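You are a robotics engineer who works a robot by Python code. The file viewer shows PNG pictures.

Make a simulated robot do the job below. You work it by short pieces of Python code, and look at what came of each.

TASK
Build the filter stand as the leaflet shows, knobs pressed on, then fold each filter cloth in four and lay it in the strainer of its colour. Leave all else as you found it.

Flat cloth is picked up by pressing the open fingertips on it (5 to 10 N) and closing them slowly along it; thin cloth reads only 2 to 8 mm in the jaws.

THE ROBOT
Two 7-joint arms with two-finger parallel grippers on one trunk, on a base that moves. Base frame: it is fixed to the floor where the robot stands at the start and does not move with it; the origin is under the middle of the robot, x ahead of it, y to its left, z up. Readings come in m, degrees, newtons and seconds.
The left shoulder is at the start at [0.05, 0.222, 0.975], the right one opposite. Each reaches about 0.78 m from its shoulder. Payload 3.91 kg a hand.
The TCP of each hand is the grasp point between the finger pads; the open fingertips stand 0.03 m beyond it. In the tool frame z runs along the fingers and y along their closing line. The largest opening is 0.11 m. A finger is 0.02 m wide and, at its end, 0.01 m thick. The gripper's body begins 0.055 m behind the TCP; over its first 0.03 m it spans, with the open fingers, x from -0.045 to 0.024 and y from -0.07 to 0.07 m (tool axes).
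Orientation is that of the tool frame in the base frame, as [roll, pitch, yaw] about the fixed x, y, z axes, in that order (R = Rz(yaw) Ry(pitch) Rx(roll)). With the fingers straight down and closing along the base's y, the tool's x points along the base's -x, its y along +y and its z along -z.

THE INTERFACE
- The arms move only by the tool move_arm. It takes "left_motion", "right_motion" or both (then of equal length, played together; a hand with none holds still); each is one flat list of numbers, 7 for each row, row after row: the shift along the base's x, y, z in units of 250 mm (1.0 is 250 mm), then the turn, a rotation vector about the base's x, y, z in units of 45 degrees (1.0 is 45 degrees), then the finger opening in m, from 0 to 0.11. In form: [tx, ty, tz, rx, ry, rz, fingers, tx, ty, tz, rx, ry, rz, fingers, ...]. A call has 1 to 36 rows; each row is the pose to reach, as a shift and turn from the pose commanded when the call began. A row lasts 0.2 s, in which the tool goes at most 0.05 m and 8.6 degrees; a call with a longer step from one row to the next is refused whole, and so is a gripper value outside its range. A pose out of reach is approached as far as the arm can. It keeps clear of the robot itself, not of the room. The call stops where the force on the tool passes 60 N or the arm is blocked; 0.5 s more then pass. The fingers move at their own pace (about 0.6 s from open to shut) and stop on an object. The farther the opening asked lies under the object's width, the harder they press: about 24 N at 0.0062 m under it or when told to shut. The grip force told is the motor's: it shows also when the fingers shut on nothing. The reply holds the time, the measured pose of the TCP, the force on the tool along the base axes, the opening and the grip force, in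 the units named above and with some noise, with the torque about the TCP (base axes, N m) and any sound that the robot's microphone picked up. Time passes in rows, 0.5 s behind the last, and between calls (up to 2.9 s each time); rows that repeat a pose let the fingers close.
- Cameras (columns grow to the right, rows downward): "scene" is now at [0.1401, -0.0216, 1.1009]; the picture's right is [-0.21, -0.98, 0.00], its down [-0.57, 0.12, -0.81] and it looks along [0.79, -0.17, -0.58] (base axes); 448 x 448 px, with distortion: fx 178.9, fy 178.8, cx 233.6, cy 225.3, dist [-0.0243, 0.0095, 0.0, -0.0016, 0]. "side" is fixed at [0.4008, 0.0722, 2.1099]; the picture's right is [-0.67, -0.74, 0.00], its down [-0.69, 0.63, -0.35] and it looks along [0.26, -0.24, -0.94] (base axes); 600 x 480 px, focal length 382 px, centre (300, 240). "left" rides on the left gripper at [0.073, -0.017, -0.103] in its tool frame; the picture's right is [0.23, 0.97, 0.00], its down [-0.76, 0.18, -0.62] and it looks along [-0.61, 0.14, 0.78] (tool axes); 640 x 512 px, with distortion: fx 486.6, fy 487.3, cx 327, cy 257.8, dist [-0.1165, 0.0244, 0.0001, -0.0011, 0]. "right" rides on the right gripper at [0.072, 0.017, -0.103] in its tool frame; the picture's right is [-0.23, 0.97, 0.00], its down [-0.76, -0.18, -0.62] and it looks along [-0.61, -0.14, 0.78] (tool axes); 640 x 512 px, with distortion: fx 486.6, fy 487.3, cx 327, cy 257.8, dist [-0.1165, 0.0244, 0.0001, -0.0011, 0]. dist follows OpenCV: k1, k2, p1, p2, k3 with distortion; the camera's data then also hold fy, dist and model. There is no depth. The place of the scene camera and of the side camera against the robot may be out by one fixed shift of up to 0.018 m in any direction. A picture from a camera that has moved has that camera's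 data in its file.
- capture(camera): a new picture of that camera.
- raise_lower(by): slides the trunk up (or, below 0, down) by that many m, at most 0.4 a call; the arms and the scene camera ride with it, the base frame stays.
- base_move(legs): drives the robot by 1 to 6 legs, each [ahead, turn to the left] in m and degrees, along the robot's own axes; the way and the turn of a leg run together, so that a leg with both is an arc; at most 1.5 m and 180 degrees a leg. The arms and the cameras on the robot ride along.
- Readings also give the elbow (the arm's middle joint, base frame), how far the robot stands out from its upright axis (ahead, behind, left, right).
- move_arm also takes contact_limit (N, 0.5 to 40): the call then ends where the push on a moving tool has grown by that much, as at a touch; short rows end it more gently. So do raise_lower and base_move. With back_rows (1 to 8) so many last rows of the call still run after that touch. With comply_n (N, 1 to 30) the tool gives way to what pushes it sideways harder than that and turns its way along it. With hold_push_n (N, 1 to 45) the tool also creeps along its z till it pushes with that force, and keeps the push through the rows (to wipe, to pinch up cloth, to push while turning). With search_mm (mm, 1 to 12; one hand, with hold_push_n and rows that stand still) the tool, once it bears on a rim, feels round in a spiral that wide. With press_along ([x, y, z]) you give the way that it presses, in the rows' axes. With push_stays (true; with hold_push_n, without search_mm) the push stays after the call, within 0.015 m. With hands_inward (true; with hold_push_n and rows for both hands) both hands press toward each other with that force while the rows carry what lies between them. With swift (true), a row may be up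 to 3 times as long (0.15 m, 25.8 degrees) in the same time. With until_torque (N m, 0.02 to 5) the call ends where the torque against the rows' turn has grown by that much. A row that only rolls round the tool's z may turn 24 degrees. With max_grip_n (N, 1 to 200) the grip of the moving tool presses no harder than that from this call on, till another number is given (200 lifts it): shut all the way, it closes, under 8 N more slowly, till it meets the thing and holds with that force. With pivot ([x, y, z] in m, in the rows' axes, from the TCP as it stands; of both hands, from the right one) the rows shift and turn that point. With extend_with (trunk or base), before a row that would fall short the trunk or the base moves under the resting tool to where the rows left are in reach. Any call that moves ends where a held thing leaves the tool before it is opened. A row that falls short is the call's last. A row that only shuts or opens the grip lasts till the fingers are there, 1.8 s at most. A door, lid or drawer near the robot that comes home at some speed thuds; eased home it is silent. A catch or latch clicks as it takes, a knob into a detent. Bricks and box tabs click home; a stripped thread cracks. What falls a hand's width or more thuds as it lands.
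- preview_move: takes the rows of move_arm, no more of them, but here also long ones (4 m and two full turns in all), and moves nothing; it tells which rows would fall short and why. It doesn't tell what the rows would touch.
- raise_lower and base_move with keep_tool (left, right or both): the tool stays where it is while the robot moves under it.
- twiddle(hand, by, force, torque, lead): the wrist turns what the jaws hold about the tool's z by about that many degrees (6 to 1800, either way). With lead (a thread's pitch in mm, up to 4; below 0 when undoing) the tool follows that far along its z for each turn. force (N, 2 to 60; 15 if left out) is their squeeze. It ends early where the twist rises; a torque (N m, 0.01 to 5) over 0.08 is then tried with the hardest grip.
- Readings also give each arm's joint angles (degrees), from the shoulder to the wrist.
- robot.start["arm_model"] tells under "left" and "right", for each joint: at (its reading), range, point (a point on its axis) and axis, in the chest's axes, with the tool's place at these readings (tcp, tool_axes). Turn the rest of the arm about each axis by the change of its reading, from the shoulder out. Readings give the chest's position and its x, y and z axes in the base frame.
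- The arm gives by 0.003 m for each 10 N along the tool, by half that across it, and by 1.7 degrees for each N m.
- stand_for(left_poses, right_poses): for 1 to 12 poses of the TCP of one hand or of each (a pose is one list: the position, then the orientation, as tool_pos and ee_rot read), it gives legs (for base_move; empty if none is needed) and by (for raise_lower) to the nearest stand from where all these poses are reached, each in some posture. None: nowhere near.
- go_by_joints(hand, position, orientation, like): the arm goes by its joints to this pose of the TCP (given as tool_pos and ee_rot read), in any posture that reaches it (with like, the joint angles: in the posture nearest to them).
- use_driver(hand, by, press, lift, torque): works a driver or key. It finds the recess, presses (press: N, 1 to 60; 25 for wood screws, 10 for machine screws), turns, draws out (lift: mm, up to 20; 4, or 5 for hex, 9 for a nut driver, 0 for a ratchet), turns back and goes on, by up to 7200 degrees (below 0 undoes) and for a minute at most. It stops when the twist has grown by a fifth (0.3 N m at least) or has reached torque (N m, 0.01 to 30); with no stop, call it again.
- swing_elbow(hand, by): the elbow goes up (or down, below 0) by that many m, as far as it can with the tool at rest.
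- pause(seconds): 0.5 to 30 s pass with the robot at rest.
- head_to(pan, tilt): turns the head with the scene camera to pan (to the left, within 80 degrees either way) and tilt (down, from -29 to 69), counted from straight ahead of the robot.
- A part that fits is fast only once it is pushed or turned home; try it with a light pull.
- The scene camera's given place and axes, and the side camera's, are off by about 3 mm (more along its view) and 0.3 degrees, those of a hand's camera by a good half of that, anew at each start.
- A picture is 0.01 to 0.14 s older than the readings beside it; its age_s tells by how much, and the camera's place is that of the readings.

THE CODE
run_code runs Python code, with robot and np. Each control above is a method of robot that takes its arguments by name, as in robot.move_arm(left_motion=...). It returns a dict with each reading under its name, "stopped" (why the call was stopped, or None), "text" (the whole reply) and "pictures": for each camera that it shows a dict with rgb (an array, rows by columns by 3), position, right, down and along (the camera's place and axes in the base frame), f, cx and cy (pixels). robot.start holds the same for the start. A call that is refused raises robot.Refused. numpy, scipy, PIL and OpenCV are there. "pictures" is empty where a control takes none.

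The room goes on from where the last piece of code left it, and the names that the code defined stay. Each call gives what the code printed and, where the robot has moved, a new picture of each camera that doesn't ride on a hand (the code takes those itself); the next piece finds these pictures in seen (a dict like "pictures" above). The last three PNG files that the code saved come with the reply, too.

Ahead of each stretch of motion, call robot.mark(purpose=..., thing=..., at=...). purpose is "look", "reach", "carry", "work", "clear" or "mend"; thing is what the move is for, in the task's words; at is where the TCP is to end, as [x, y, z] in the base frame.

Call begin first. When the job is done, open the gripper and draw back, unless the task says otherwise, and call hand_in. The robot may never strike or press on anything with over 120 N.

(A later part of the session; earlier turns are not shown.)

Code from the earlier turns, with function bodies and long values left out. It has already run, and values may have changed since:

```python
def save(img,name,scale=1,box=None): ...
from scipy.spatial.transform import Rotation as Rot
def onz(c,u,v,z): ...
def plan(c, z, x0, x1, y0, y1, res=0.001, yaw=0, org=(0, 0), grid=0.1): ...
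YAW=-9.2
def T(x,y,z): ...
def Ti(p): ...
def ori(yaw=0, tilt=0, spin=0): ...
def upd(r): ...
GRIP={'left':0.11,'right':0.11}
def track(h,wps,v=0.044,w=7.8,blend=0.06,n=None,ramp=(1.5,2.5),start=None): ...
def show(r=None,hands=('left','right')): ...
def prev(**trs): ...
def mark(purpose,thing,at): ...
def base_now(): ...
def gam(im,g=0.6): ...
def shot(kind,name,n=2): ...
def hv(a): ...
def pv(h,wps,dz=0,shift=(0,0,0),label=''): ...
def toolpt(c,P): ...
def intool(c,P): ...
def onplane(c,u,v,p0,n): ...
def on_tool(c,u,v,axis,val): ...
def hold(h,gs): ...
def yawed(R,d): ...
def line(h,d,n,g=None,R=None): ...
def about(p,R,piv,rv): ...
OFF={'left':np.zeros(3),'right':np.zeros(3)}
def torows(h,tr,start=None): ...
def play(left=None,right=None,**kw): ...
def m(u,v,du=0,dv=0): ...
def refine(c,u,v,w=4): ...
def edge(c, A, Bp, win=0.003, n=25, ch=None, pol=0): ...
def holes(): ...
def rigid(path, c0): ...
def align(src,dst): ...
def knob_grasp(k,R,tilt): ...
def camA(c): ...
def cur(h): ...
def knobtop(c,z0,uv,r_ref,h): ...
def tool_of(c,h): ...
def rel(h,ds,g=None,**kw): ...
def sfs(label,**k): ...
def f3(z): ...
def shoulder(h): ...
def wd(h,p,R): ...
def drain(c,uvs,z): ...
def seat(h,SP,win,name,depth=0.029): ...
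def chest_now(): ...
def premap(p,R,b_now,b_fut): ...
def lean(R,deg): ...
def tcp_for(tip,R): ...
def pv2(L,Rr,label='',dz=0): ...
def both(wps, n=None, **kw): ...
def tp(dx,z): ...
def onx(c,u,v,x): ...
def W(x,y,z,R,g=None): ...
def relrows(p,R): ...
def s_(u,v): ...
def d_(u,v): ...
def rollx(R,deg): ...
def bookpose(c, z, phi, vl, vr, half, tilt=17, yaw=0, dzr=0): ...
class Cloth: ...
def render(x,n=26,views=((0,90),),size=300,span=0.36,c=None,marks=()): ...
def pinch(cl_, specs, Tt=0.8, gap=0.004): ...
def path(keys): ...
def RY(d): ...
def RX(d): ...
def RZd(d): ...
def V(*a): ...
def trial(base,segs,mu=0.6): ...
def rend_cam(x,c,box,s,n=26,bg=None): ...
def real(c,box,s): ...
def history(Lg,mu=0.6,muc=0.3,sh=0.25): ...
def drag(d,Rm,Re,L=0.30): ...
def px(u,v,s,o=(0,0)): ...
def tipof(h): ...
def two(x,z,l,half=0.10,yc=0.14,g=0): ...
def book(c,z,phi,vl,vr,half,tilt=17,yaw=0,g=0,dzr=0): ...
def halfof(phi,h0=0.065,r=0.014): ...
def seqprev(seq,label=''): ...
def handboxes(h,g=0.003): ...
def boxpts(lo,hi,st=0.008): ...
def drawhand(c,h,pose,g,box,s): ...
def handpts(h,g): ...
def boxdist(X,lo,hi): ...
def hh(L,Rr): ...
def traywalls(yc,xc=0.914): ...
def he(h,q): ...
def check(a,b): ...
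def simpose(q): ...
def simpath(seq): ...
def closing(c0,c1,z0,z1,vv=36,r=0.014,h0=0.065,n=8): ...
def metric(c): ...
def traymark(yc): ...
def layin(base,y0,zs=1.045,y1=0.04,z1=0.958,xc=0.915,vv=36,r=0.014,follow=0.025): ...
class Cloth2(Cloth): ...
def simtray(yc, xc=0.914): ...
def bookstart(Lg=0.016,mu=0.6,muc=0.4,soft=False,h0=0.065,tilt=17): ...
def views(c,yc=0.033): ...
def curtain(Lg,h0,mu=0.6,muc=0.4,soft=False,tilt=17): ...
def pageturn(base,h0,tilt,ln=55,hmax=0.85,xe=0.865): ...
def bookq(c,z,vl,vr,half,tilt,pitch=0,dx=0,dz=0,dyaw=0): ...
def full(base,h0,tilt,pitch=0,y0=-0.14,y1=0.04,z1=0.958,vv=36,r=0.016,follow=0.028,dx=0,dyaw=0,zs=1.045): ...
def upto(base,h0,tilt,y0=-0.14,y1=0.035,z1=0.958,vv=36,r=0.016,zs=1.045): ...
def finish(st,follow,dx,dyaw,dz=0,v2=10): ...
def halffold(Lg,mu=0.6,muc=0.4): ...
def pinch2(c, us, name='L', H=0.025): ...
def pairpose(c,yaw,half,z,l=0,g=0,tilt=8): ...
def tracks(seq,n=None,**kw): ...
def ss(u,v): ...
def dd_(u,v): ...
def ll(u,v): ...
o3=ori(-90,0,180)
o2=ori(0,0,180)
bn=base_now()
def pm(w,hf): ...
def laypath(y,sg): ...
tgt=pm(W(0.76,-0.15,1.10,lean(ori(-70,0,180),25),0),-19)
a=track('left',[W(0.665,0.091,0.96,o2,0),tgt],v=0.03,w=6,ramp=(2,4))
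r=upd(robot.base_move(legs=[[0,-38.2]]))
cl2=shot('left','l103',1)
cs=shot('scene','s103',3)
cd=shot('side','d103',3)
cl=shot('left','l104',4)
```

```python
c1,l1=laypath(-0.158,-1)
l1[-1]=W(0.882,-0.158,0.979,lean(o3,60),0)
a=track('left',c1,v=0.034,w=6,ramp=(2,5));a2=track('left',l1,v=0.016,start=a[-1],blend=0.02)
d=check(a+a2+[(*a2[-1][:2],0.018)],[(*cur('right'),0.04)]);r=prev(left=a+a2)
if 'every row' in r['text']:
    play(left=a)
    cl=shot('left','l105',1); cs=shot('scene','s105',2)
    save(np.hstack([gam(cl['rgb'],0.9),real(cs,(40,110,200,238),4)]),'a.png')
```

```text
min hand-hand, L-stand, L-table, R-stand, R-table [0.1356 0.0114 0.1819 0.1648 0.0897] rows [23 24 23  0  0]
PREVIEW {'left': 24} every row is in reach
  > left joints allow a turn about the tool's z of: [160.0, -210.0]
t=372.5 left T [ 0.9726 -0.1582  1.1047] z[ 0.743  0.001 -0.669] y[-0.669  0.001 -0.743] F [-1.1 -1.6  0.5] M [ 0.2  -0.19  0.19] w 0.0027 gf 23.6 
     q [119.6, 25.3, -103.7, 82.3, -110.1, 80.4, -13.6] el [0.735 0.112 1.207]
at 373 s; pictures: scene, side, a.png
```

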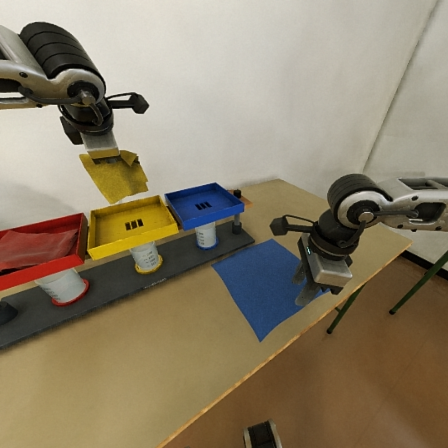

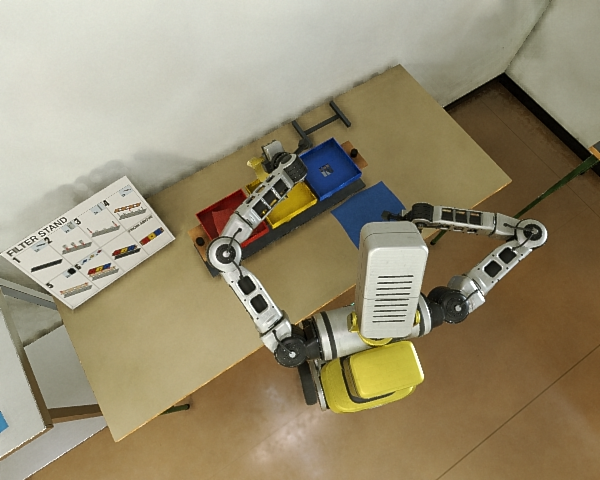

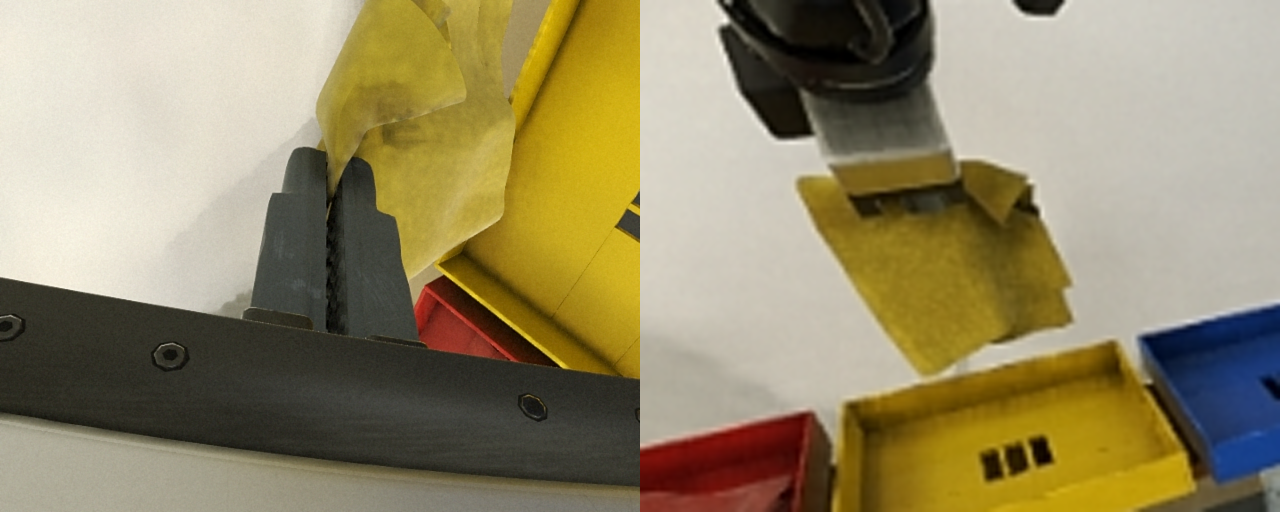

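```python
a2=track('left',l1,v=0.016,blend=0.02)
play(left=a2)
cl=shot('left','l106',3); cs=shot('scene','s106',4); cd=shot('side','d106',4)
save(gam(cl['rgb'],0.8),'a.png',2.5,box=(150,0,560,330))
save(np.hstack([gam(real(cs,(70,170,200,270),6),0.9),gam(real(cd,(245,160,317,220),10),0.9)]),'b.png')
```

```text
> left joints allow a turn about the tool's z of: [220.0, -180.0]
t=376.1 left T [ 0.8557 -0.1579  0.9944] z[ 0.866 -0.004 -0.5  ] y[-0.5    0.    -0.866] F [ 1.3 -1.8  0.1] M [ 0.07 -0.02  0.1 ] w 0.0027 gf 23.3 
     q [114.2, 25.8, -112.1, 118.9, -132.2, 92.7, 24.6] el [0.747 0.111 1.181]
at 376 s; pictures: scene, side, a.png, b.png
```

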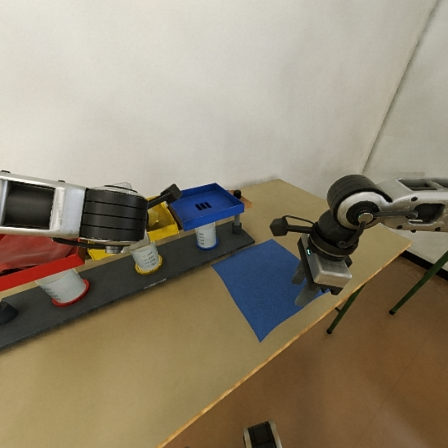

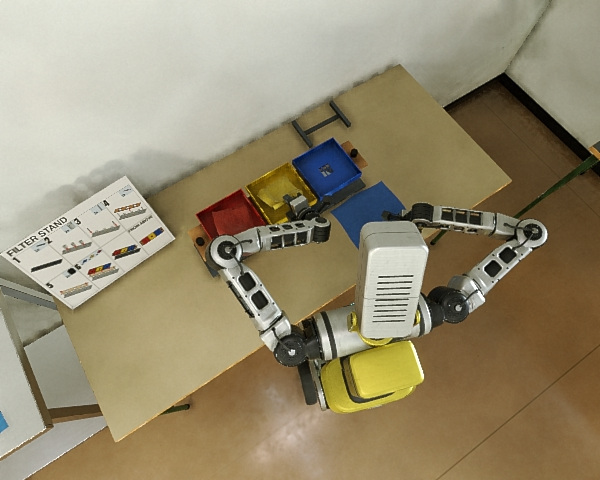

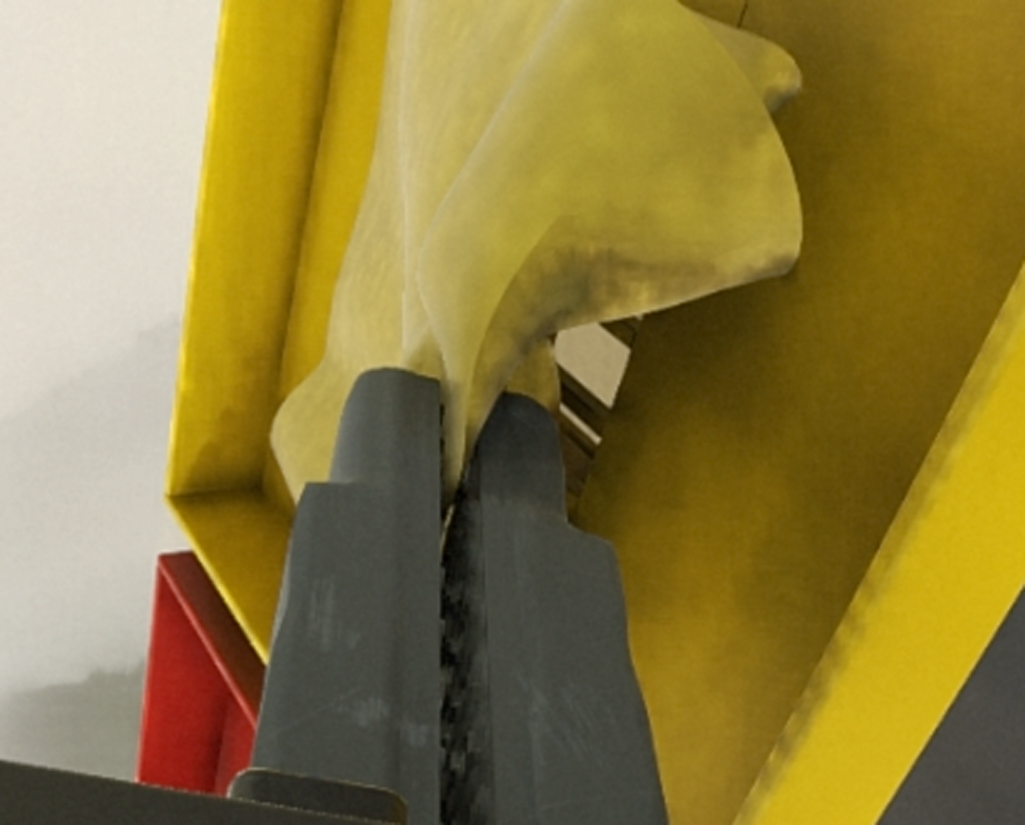

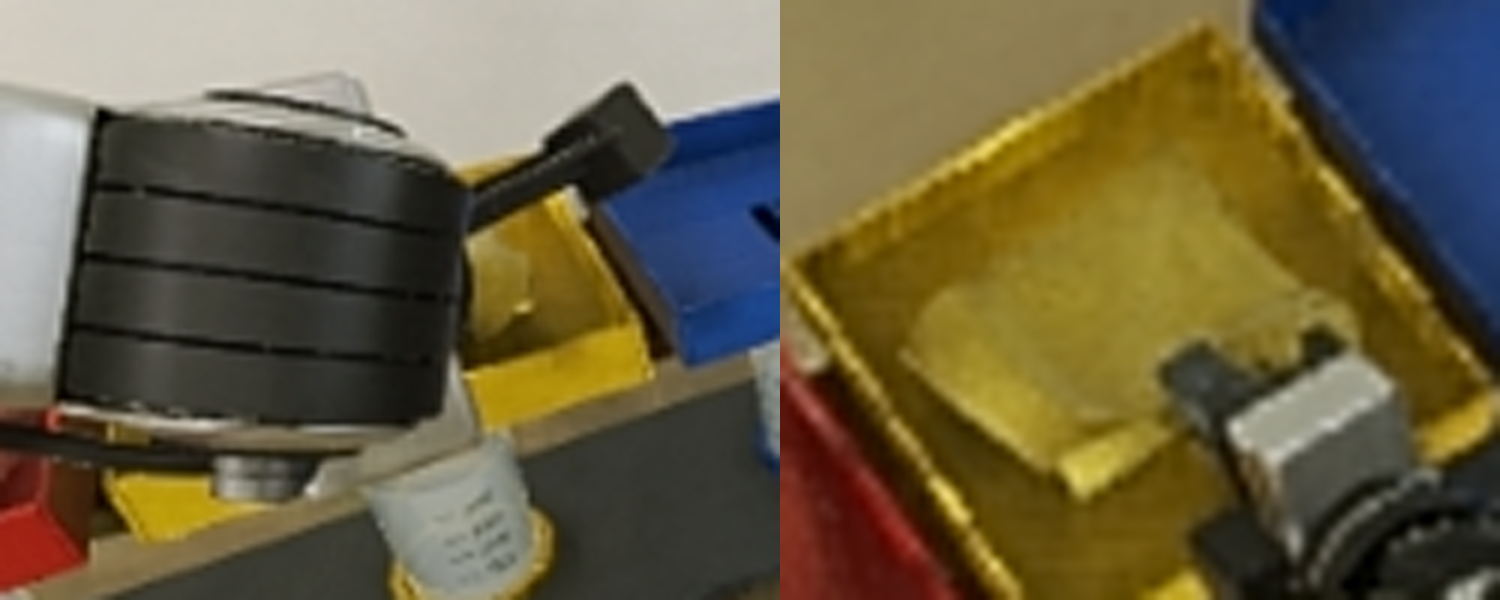

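```python
print(cur('left'),cur('right'),OFF,GRIP)
```

```text
(array([ 0.8194, -0.2927,  0.9944]), array([[-0.1633, -0.4935,  0.8543],
       [-0.9866,  0.0802, -0.1423],
       [ 0.0017, -0.866 , -0.5   ]])) (array([ 0.5091, -0.5035,  0.8998]), array([[ 0.7264,  0.6794,  0.1034],
       [ 0.6727, -0.7337,  0.0957],
       [ 0.1409, -0.    , -0.99  ]])) {'left': array([0., 0., 0.]), 'right': array([0., 0., 0.])} {'left': np.float64(0.0), 'right': np.float64(0.04)}
at 376 s; pictures: none, as the robot has not moved
```

```python
p,R=cur('left');z=R[:,2]
a=[(p,R,0.013),(p-0.002*z,R,0.018),(p-0.012*z,R,0.018),(p-0.03*z+[0,0,0.002],R,0.018),(p-0.055*z+[0,0,0.008],R,0.022),(p-0.07*z+[0,0,0.014],R,0.03)]
mark('clear','yellow filter cloth',a[-1][0])
r=play(left=a);show(r)
c=shot('left','yrel');save(c['rgb'],'a.png')
c2=shot('side','yrel_s');save(plan(c2,0.95,0.5,1.05,-0.65,0.2,0.001,yaw=YAW,grid=0.1),'b.png')
```

```text
> left joints allow a turn about the tool's z of: [210.0, -150.0]
t=378.0 left T [ 0.7953 -0.1572  1.0434] z[ 0.866 -0.009 -0.5  ] y[-0.5   -0.001 -0.866] F [ 1.6 -2.  -0.3] M [ 0.19 -0.15  0.17] w 0.0301 gf 0.0 
     q [121.1, 23.5, -104.5, 126.2, -120.7, 101.2, 27.6] el [0.731 0.104 1.215]
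  > left joints allow a turn about the tool's z of: [210.0, -150.0]
t=378.0 left T [ 0.7953 -0.1572  1.0434] z[ 0.866 -0.009 -0.5  ] y[-0.5   -0.001 -0.866] F [ 1.6 -2.  -0.3] M [ 0.19 -0.15  0.17] w 0.0301 gf 0.0 
     q [121.1, 23.5, -104.5, 126.2, -120.7, 101.2, 27.6] el [0.731 0.104 1.215]
t=378.0 right T [ 0.5831 -0.4155  0.8999] z[ 0.087  0.111 -0.99 ] y[ 0.788 -0.616 -0.   ] F [-0.5 -0.9  0.7] M [-0.15  0.13  0.06] w 0.0398 gf 0.1 
     q [111.3, 68.1, -110.3, 133.8, -83.6, 76.3, -7.2] el [ 0.351 -0.626  1.115]
at 378 s; pictures: scene, side, a.png, b.png
```

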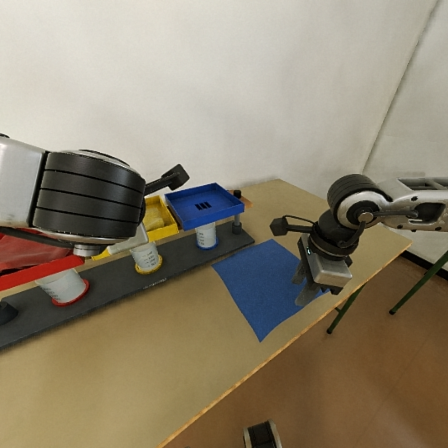

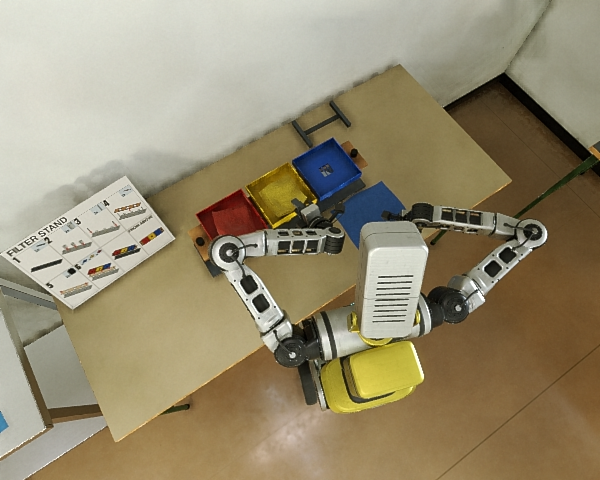

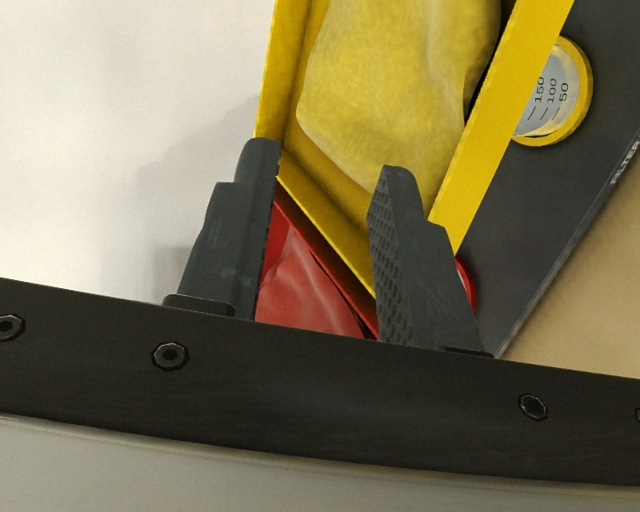

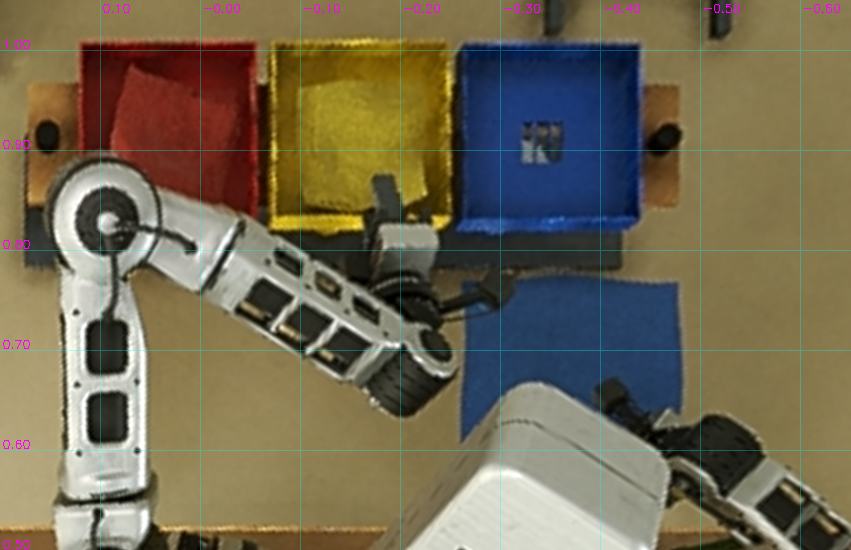

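```python
cB=(0.702,-0.443)
q=pairpose(cB,0,0.103,0.815,g=0.04)
for x in q: print(Ti(x[0]),Ti(x[1][:,2]),Ti(x[1][:,1]),Ti(x[1][:,0]))
for h in('left','right'):
    p,R=cur(h);print(h,Ti(p),Ti(R[:,2]),Ti(R[:,1]),Ti(R[:,0]), np.degrees(Rot.from_matrix(q[h=='right'][1]@R.T).magnitude()))
pv2([q[0]],[q[1]])
```

```text
[ 0.702  -0.3358  0.8447] [ 0.     -0.1392 -0.9903] [-1. -0.  0.] [ 0.     -0.9903  0.1392]
[ 0.702  -0.5502  0.8447] [ 0.      0.1392 -0.9903] [ 1. -0.  0.] [0.     0.9903 0.1392]
left [ 0.7953 -0.1572  1.0434] [ 0.866  -0.0087 -0.5   ] [-0.5   -0.001 -0.866] [-0.007  -1.      0.0052] 60.41884991617895
right [ 0.5831 -0.4155  0.8999] [ 0.0867  0.111  -0.99  ] [ 0.788  -0.6157 -0.    ] [0.6095 0.7801 0.1409] 38.00012671989344
 every row is in reach
at 378 s; pictures: scene, side
```

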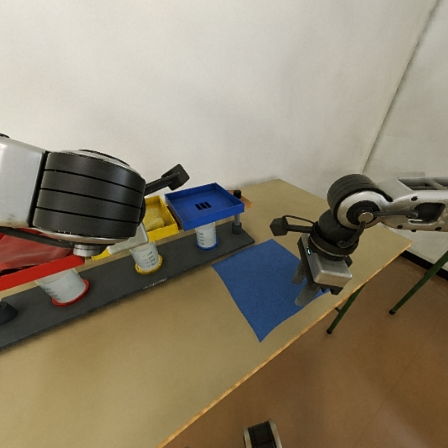

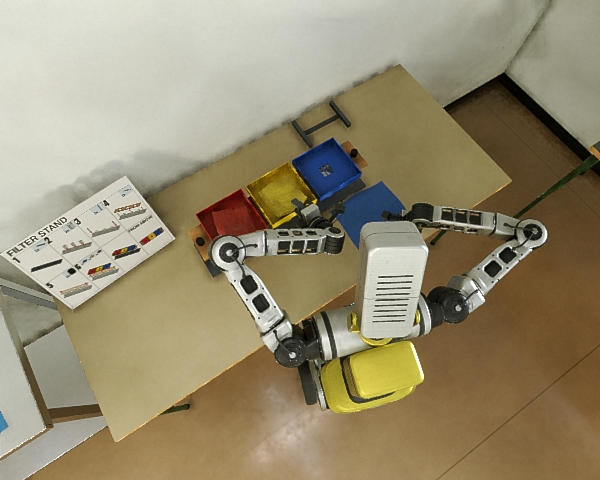

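```python
wv=W(0.755,-0.31,1.05,lean(ori(-78,3,180),25),0.04)
a=track('left',[wv])
b=hold('right',[0.04]*len(a))
check(a,b);prev(left=a)
mark('reach','blue filter cloth',q[0][0])
r=play(left=a);show(r)
c=shot('left','yview');save(c['rgb'],'a.png')
save(plan(c,0.948,0.8,1.03,-0.28,0.15,0.0005,yaw=YAW,grid=0.05),'b.png')
```

```text
min hand-hand, L-stand, L-table, R-stand, R-table [0.0567 0.0498 0.2281 0.165  0.0898] rows [5 0 0 0 0]
PREVIEW {'left': 7} every row is in reach
  > left joints allow a turn about the tool's z of: [190.0, -150.0]
t=380.0 left T [ 0.7414 -0.3092  1.0765] z[ 0.433 -0.042 -0.901] y[-0.886 -0.203 -0.416] F [-0.2 -0.3  0.1] M [ 0.08 -0.18  0.12] w 0.0391 gf 0.1 
     q [115.3, -0.6, -85.3, 82.2, -91.2, 100.5, 21.7] el [ 0.715 -0.021  1.203]
  > left joints allow a turn about the tool's z of: [190.0, -150.0]
t=380.0 left T [ 0.7414 -0.3092  1.0765] z[ 0.433 -0.042 -0.901] y[-0.886 -0.203 -0.416] F [-0.2 -0.3  0.1] M [ 0.08 -0.18  0.12] w 0.0391 gf 0.1 
     q [115.3, -0.6, -85.3, 82.2, -91.2, 100.5, 21.7] el [ 0.715 -0.021  1.203]
t=380.0 right T [ 0.5831 -0.4155  0.8998] z[ 0.087  0.111 -0.99 ] y[ 0.788 -0.616 -0.   ] F [-0.5 -0.9  0.3] M [-0.16  0.11  0.06] w 0.0398 gf 0.1 
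     q [111.3, 68.1, -110.3, 133.8, -83.6, 76.3, -7.2] el [ 0.351 -0.626  1.115]
at 380 s; pictures: scene, side, a.png, b.png
```

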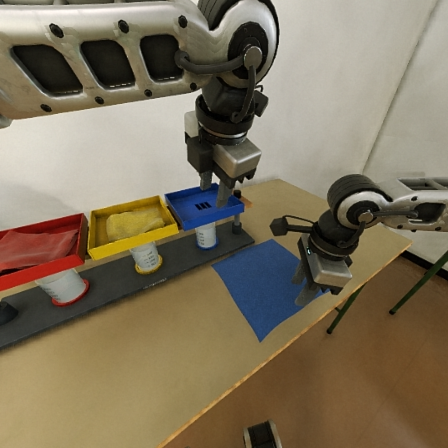

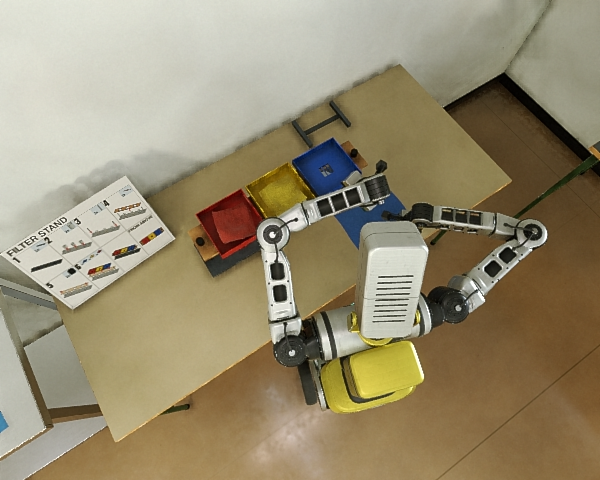

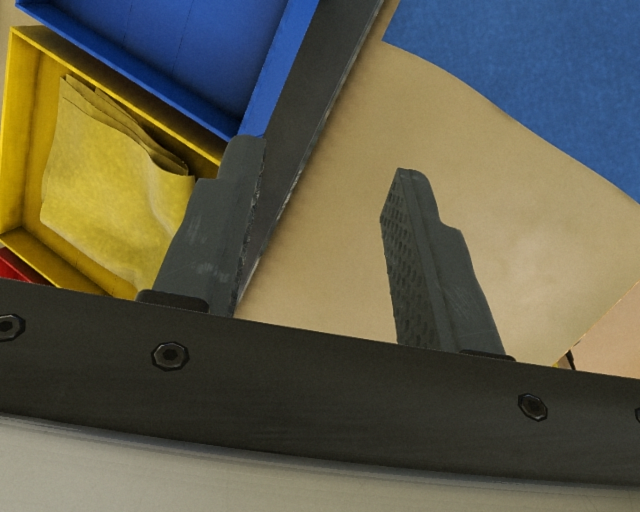

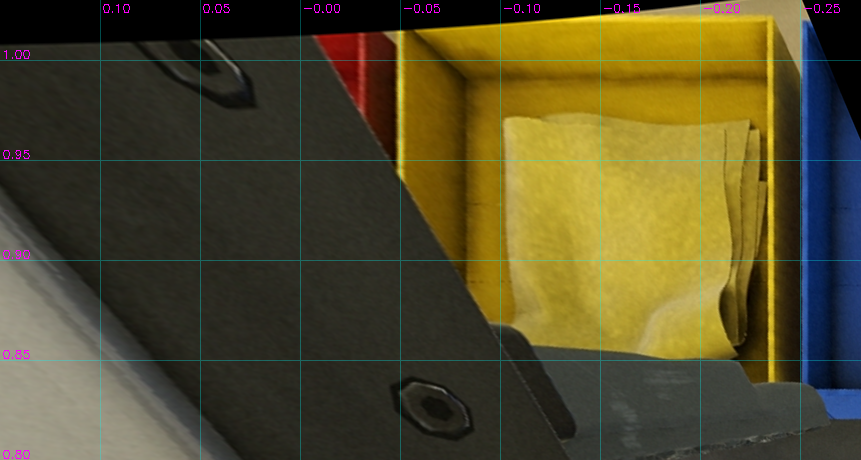

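```python
mid=pairpose((0.705,-0.443),0,0.108,0.88,g=0.04)
a,b=tracks([mid,q])
check(a,b);prev(left=a,right=b)
```

```text
min hand-hand, L-stand, L-table, R-stand, R-table [0.0166 0.051  0.0346 0.0803 0.0346] rows [3 4 7 5 7]
PREVIEW {'left': 8, 'right': 8} every row is in reach
at 380 s; pictures: scene, side
```

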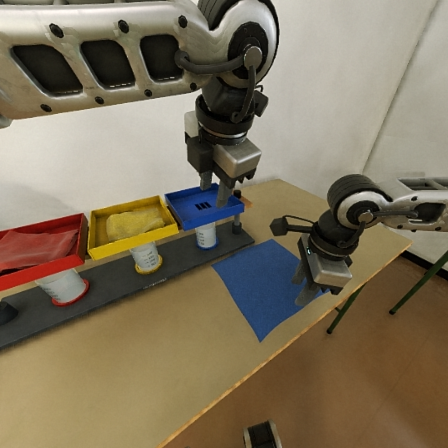

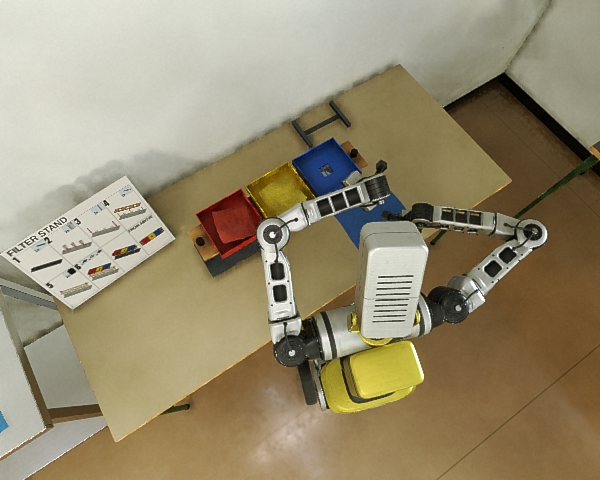

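```python
a=track('left',[pairpose((0.715,-0.443),0,0.118,0.90,g=0.04)[0],q[0]],n=9)
b=track('right',[pairpose((0.69,-0.443),0,0.108,0.84,g=0.04)[1],q[1]],n=7);b=b+[b[-1]]*2
d=check(a,b);print(d.round(3));prev(left=a,right=b)
```

```text
min hand-hand, L-stand, L-table, R-stand, R-table [0.0379 0.0453 0.0346 0.0815 0.0346] rows [8 5 8 6 6]
[[0.052 0.099 0.246 0.159 0.088]
 [0.048 0.076 0.218 0.144 0.082]
 [0.067 0.063 0.188 0.129 0.075]
 [0.058 0.063 0.157 0.115 0.068]
 [0.057 0.052 0.126 0.097 0.059]
 [0.056 0.045 0.093 0.085 0.043]
 [0.046 0.05  0.061 0.082 0.035]
 [0.04  0.053 0.041 0.082 0.035]
 [0.038 0.054 0.035 0.082 0.035]]
PREVIEW {'left': 9, 'right': 9} every row is in reach
at 380 s; pictures: scene, side
```

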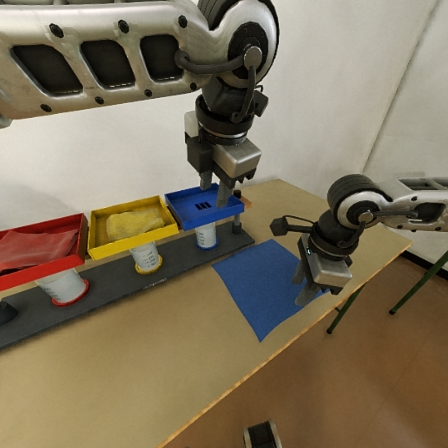

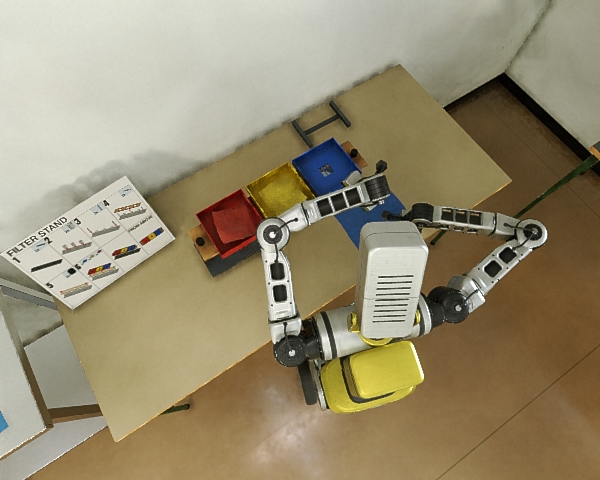

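```python
mark('reach','blue filter cloth',q[0][0])
r=play(left=a,right=b);show(r)
cl=shot('left','bl');cr=shot('right','br');cs=shot('scene','bs')
save(np.hstack([cl['rgb'],cr['rgb']]),'a.png')
save(np.hstack([plan(c,0.781,0.54,0.86,-0.61,-0.27,0.0007,yaw=YAW,grid=0.05) for c in (cl,cr,cs)]),'b.png')
```

```text
> left joints allow a turn about the tool's z of: [180.0, -160.0]
  > right joints allow a turn about the tool's z of: [260.0, -90.0]
t=382.1 left T [ 0.7025 -0.3355  0.845 ] z[-0.003 -0.141 -0.99 ] y[-1.    -0.005  0.003] F [-1.2 -0.1  0.9] M [ 0.1  -0.15  0.12] w 0.0391 gf 0.1 
     q [86.3, 0.8, -93.3, 83.6, -94.9, 78.4, 12.6] el [ 0.744 -0.024  1.053]
t=382.1 right T [ 0.7024 -0.5499  0.8449] z[ 0.     0.141 -0.99 ] y[ 1.    -0.002  0.   ] F [-0.8  0.3  0.5] M [-0.04 -0.13 -0.01] w 0.0398 gf 0.1 
     q [98.8, 54.6, -110.4, 86.3, -75.8, 75.7, -80.8] el [ 0.423 -0.612  1.095]
  > left joints allow a turn about the tool's z of: [180.0, -160.0]
  > right joints allow a turn about the tool's z of: [260.0, -90.0]
t=382.1 left T [ 0.7025 -0.3355  0.845 ] z[-0.003 -0.141 -0.99 ] y[-1.    -0.005  0.003] F [-1.2 -0.1  0.9] M [ 0.1  -0.15  0.12] w 0.0391 gf 0.1 
     q [86.3, 0.8, -93.3, 83.6, -94.9, 78.4, 12.6] el [ 0.744 -0.024  1.053]
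t=382.1 right T [ 0.7024 -0.5499  0.8449] z[ 0.     0.141 -0.99 ] y[ 1.    -0.002  0.   ] F [-0.8  0.3  0.5] M [-0.04 -0.13 -0.01] w 0.0398 gf 0.1 
     q [98.8, 54.6, -110.4, 86.3, -75.8, 75.7, -80.8] el [ 0.423 -0.612  1.095]
at 382 s; pictures: scene, side, a.png, b.png
```

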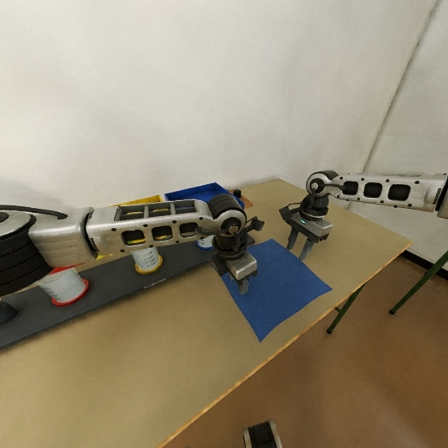

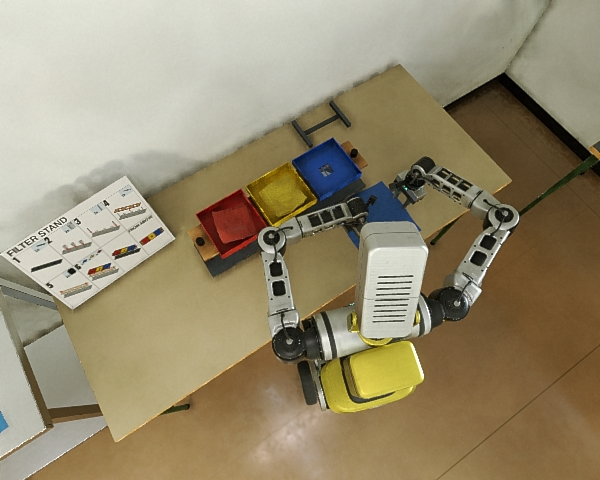

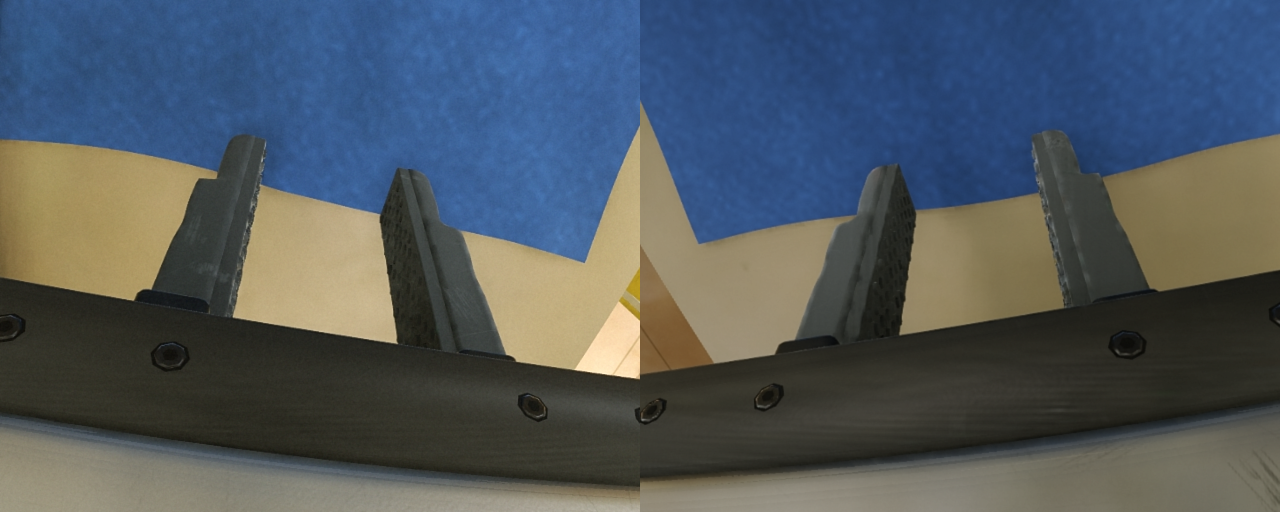

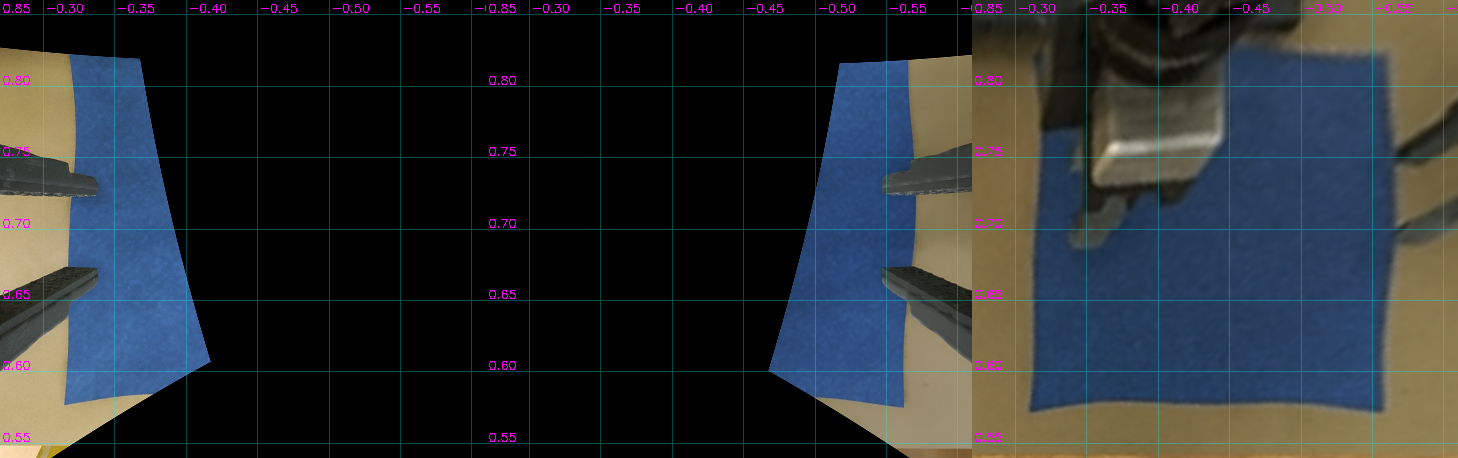

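```python
cB=(0.701,-0.4445);yw=-0.3
qq=pairpose(cB,yw,0.103,0.7845,g=0.04)
a,b=tracks([qq],n=3)
mark('reach','blue filter cloth',qq[0][0])
r=play(left=a,right=b);show(r)
gs=[0.04]*5+[0.031,0.022,0.013,0,0]
mark('work','blue filter cloth',qq[0][0])
r=play(left=hold('left',gs),right=hold('right',gs),hold_push_n=7,press_along=[0,0,-1],max_grip_n=10);show(r)
cl=shot('left','bl');cr=shot('right','br')
save(np.hstack([cl['rgb'],cr['rgb']]),'a.png');print(tipof('left'),tipof('right'))
```

```text
> left joints allow a turn about the tool's z of: [180.0, -160.0]
  > right joints allow a turn about the tool's z of: [260.0, -90.0]
t=383.2 left T [ 0.7017 -0.3373  0.8141] z[-0.002 -0.143 -0.99 ] y[-1.     0.004  0.002] F [-0.9  0.1  0.6] M [ 0.05 -0.18  0.1 ] w 0.0391 gf 0.1 
     q [83.4, 0.2, -95.7, 82.1, -97.4, 75.5, 11.8] el [ 0.742 -0.027  1.037]
t=383.2 right T [ 0.7002 -0.5521  0.8138] z[ 0.     0.141 -0.99 ] y[ 1.    -0.003  0.   ] F [ 0.5 -0.1  1.4] M [-0.28  0.14 -0.1 ] w 0.0398 gf 0.0 
     q [95.0, 54.3, -111.0, 85.3, -77.2, 72.1, -81.7] el [ 0.425 -0.612  1.083]
  > left joints allow a turn about the tool's z of: [180.0, -160.0]
  > right joints allow a turn about the tool's z of: [260.0, -90.0]
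t=383.2 left T [ 0.7017 -0.3373  0.8141] z[-0.002 -0.143 -0.99 ] y[-1.     0.004  0.002] F [-0.9  0.1  0.6] M [ 0.05 -0.18  0.1 ] w 0.0391 gf 0.1 
     q [83.4, 0.2, -95.7, 82.1, -97.4, 75.5, 11.8] el [ 0.742 -0.027  1.037]
t=383.2 right T [ 0.7002 -0.5521  0.8138] z[ 0.     0.141 -0.99 ] y[ 1.    -0.003  0.   ] F [ 0.5 -0.1  1.4] M [-0.28  0.14 -0.1 ] w 0.0398 gf 0.0 
     q [95.0, 54.3, -111.0, 85.3, -77.2, 72.1, -81.7] el [ 0.425 -0.612  1.083]
  > left joints allow a turn about the tool's z of: [180.0, -160.0]
  > right joints allow a turn about the tool's z of: [260.0, -90.0]
t=387.1 left T [ 0.7019 -0.3377  0.8119] z[ 0.001 -0.137 -0.991] y[-1.     0.005 -0.002] F [-1.   0.5  6.7] M [ 0.01 -0.11  0.04] w 0.0022 gf 9.4 
     q [83.2, -0.2, -95.9, 81.5, -97.6, 75.5, 11.6] el [ 0.74  -0.028  1.036]
t=387.1 right T [ 0.7004 -0.5515  0.8104] z[ 0.002  0.139 -0.99 ] y[ 1.    -0.005  0.002] F [-1.   1.4  7.2] M [-0.49 -0.01 -0.12] w 0.0022 gf 9.9 
     q [94.4, 54.1, -110.9, 85.1, -77.5, 71.6, -81.6] el [ 0.426 -0.612  1.081]
  > left joints allow a turn about the tool's z of: [180.0, -160.0]
  > right joints allow a turn about the tool's z of: [260.0, -90.0]
t=387.1 left T [ 0.7019 -0.3377  0.8119] z[ 0.001 -0.137 -0.991] y[-1.     0.005 -0.002] F [-1.   0.5  6.7] M [ 0.01 -0.11  0.04] w 0.0022 gf 9.4 
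     q [83.2, -0.2, -95.9, 81.5, -97.6, 75.5, 11.6] el [ 0.74  -0.028  1.036]
t=387.1 right T [ 0.7004 -0.5515  0.8104] z[ 0.002  0.139 -0.99 ] y[ 1.    -0.005  0.002] F [-1.   1.4  7.2] M [-0.49 -0.01 -0.12] w 0.0022 gf 9.9 
     q [94.4, 54.1, -110.9, 85.1, -77.5, 71.6, -81.6] el [ 0.426 -0.612  1.081]
[ 0.7019 -0.3418  0.7822] [ 0.7005 -0.5473  0.7807]
at 387 s; pictures: scene, side, a.png
```

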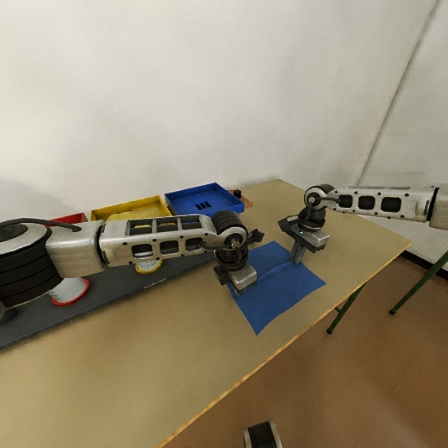

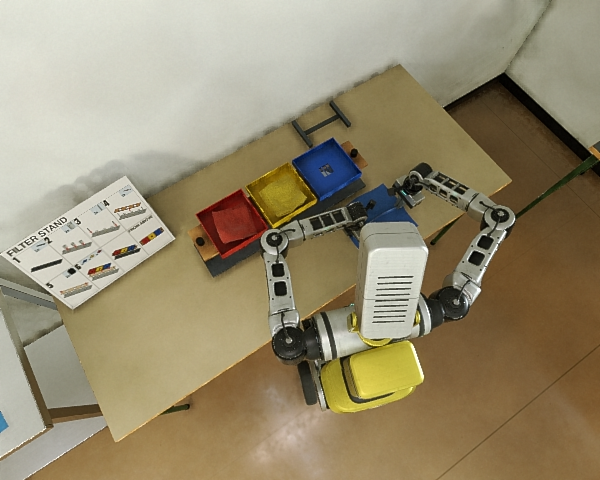

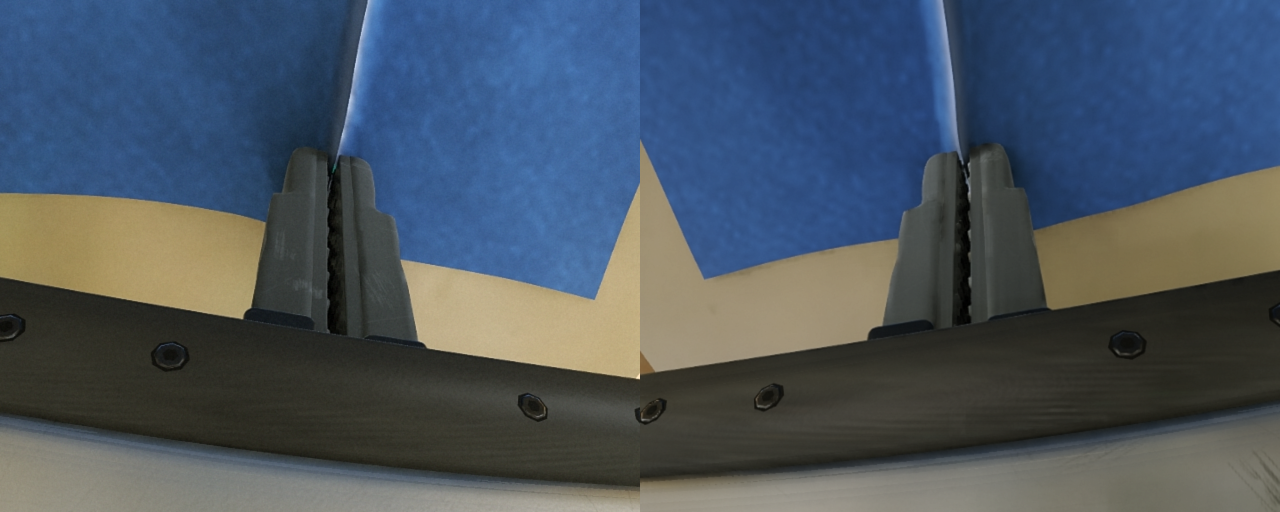

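```python
hB=0.103
for yB in (-0.347,-0.38):
    seq=[pairpose(cB,yw,hB,0.85,3),pairpose((0.745,yB),0,hB,0.905,10),pairpose((0.722,yB),0,hB,0.885,13),pairpose((0.642,yB),0,hB,0.808,22),pairpose((0.618,yB),0,hB,0.793,25)]
    seqprev(seq,str(yB))
    a,b=tracks(seq);check(a,b)
    c1,l1=laypath(-0.347,1)
    pv('right',[W(0.665,yB,0.835,o2),W(0.665,yB,0.784,o2),W(0.665,yB,0.85,o2),W(0.76,-0.347,1.10,lean(ori(70,0,180),25))]+c1+l1,label='R')
    c1,l1=laypath(-0.347,-1)
    pv('left',[W(0.665,yB,0.835,o2),W(0.665,yB,0.784,o2),W(0.665,yB,0.85,o2),W(0.76,-0.347,1.10,lean(ori(-70,0,180),25))]+c1+l1,label='L')
```

```text
-0.347 every row is in reach
min hand-hand, L-stand, L-table, R-stand, R-table [0.0374 0.0395 0.0075 0.0529 0.0075] rows [0 3 9 4 9]
R right right hand would fall short: row 1, 2, 3, 4, 5, 6, 7, 8, 9 (row 1: the arm would meet the other arm; short by 0.05 m and 21.0 degrees; the last pose is in reach with the trunk moved by -0.05 m; with extend_with the robot looks for a place from which the rows are in reach)
L left every row is in reach
-0.38 every row is in reach
min hand-hand, L-stand, L-table, R-stand, R-table [0.0374 0.0393 0.0075 0.068  0.0075] rows [0 3 9 4 9]
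R right right hand would fall short: row 1, 2, 3, 4, 5, 6, 7, 8, 9 (row 1: the arm would meet the other arm; short by 0.025 m and 12.0 degrees; the last pose is in reach with the trunk moved by -0.05 m; with extend_with the robot looks for a place from which the rows are in reach)
L left every row is in reach
at 387 s; pictures: scene, side
```

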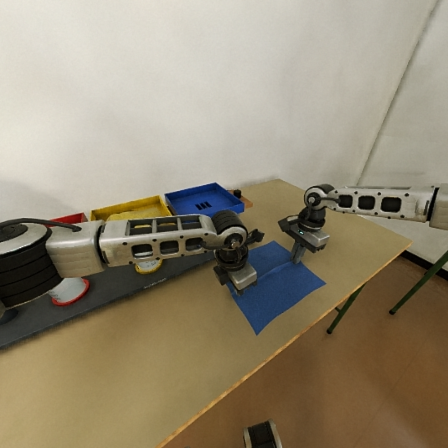

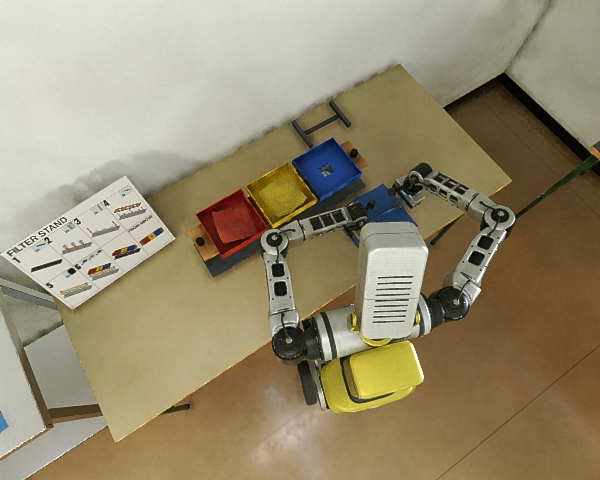

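```python
yB=-0.38
c1,l1=laypath(-0.347,1)
Rr=[pairpose((0.618,yB),0,hB,0.793,25)[1],W(0.62,yB-0.08,0.84,ori(60,0,180)),W(0.665,yB,0.835,o2),W(0.665,yB,0.784,o2),W(0.665,yB,0.85,o2),W(0.76,-0.347,1.10,lean(ori(70,0,180),25))]+c1+l1
Lp=W(0.66,-0.10,0.87,ori(-60,8,180))
L=[pairpose((0.618,yB),0,hB,0.793,25)[0]]+[Lp]*(len(Rr)-1)
pv2(L,Rr)
print(base_now if not callable(base_now) else base_now())
```

```text
every row is in reach
(np.float64(0.34789212023259297), np.float64(-0.10330751511904207), -19.1)
at 387 s; pictures: scene, side
```

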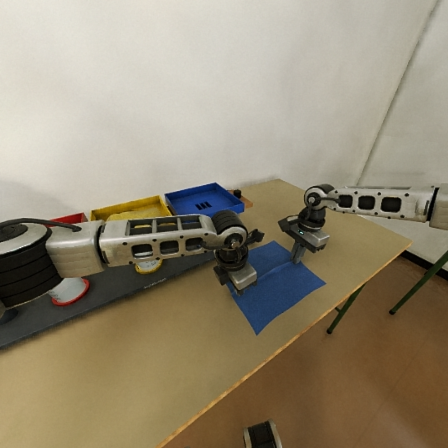

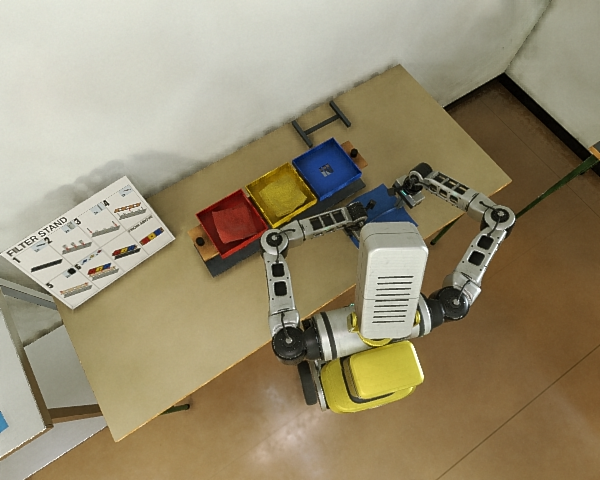

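```python
for h in('left','right'): OFF[h]=np.array([0,0,-0.003])
seq=[pairpose(cB,yw,hB,0.85,3),pairpose((0.745,yB),0,hB,0.905,10)]
a,b=tracks(seq,v=0.022);print(len(a))
mark('work','blue filter cloth',seq[-1][0][0])
r=play(left=a,right=b,max_grip_n=20);show(r)
cl=shot('left','bl');cr=shot('right','br')
save(np.hstack([cl['rgb'],cr['rgb']]),'a.png')
cs=shot('scene','bs');save(real(cs,(160,160,360,360),4),'b.png')
```

```text
10
  > left joints allow a turn about the tool's z of: [180.0, -160.0]
  > right joints allow a turn about the tool's z of: [250.0, -100.0]
t=389.6 left T [ 0.7398 -0.2728  0.9344] z[ 0.17  -0.14  -0.975] y[-0.985  0.    -0.172] F [-1.  -2.   0.5] M [ 0.28 -0.16  0.1 ] w 0.002 gf 23.4 
     q [97.1, 13.0, -89.5, 98.1, -94.3, 85.8, 13.9] el [0.76  0.037 1.112]
t=389.6 right T [ 0.7392 -0.4874  0.9341] z[ 0.172  0.138 -0.975] y[0.985 0.    0.174] F [ 0.4 -1.6  0.4] M [-0.07  0.15  0.04] w 0.002 gf 23.9 
     q [106.1, 51.7, -104.0, 94.2, -76.5, 75.8, -69.2] el [ 0.432 -0.605  1.126]
  > left joints allow a turn about the tool's z of: [180.0, -160.0]
  > right joints allow a turn about the tool's z of: [250.0, -100.0]
t=389.6 left T [ 0.7398 -0.2728  0.9344] z[ 0.17  -0.14  -0.975] y[-0.985  0.    -0.172] F [-1.  -2.   0.5] M [ 0.28 -0.16  0.1 ] w 0.002 gf 23.4 
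     q [97.1, 13.0, -89.5, 98.1, -94.3, 85.8, 13.9] el [0.76  0.037 1.112]
t=389.6 right T [ 0.7392 -0.4874  0.9341] z[ 0.172  0.138 -0.975] y[0.985 0.    0.174] F [ 0.4 -1.6  0.4] M [-0.07  0.15  0.04] w 0.002 gf 23.9 
     q [106.1, 51.7, -104.0, 94.2, -76.5, 75.8, -69.2] el [ 0.432 -0.605  1.126]
at 390 s; pictures: scene, side, a.png, b.png
```

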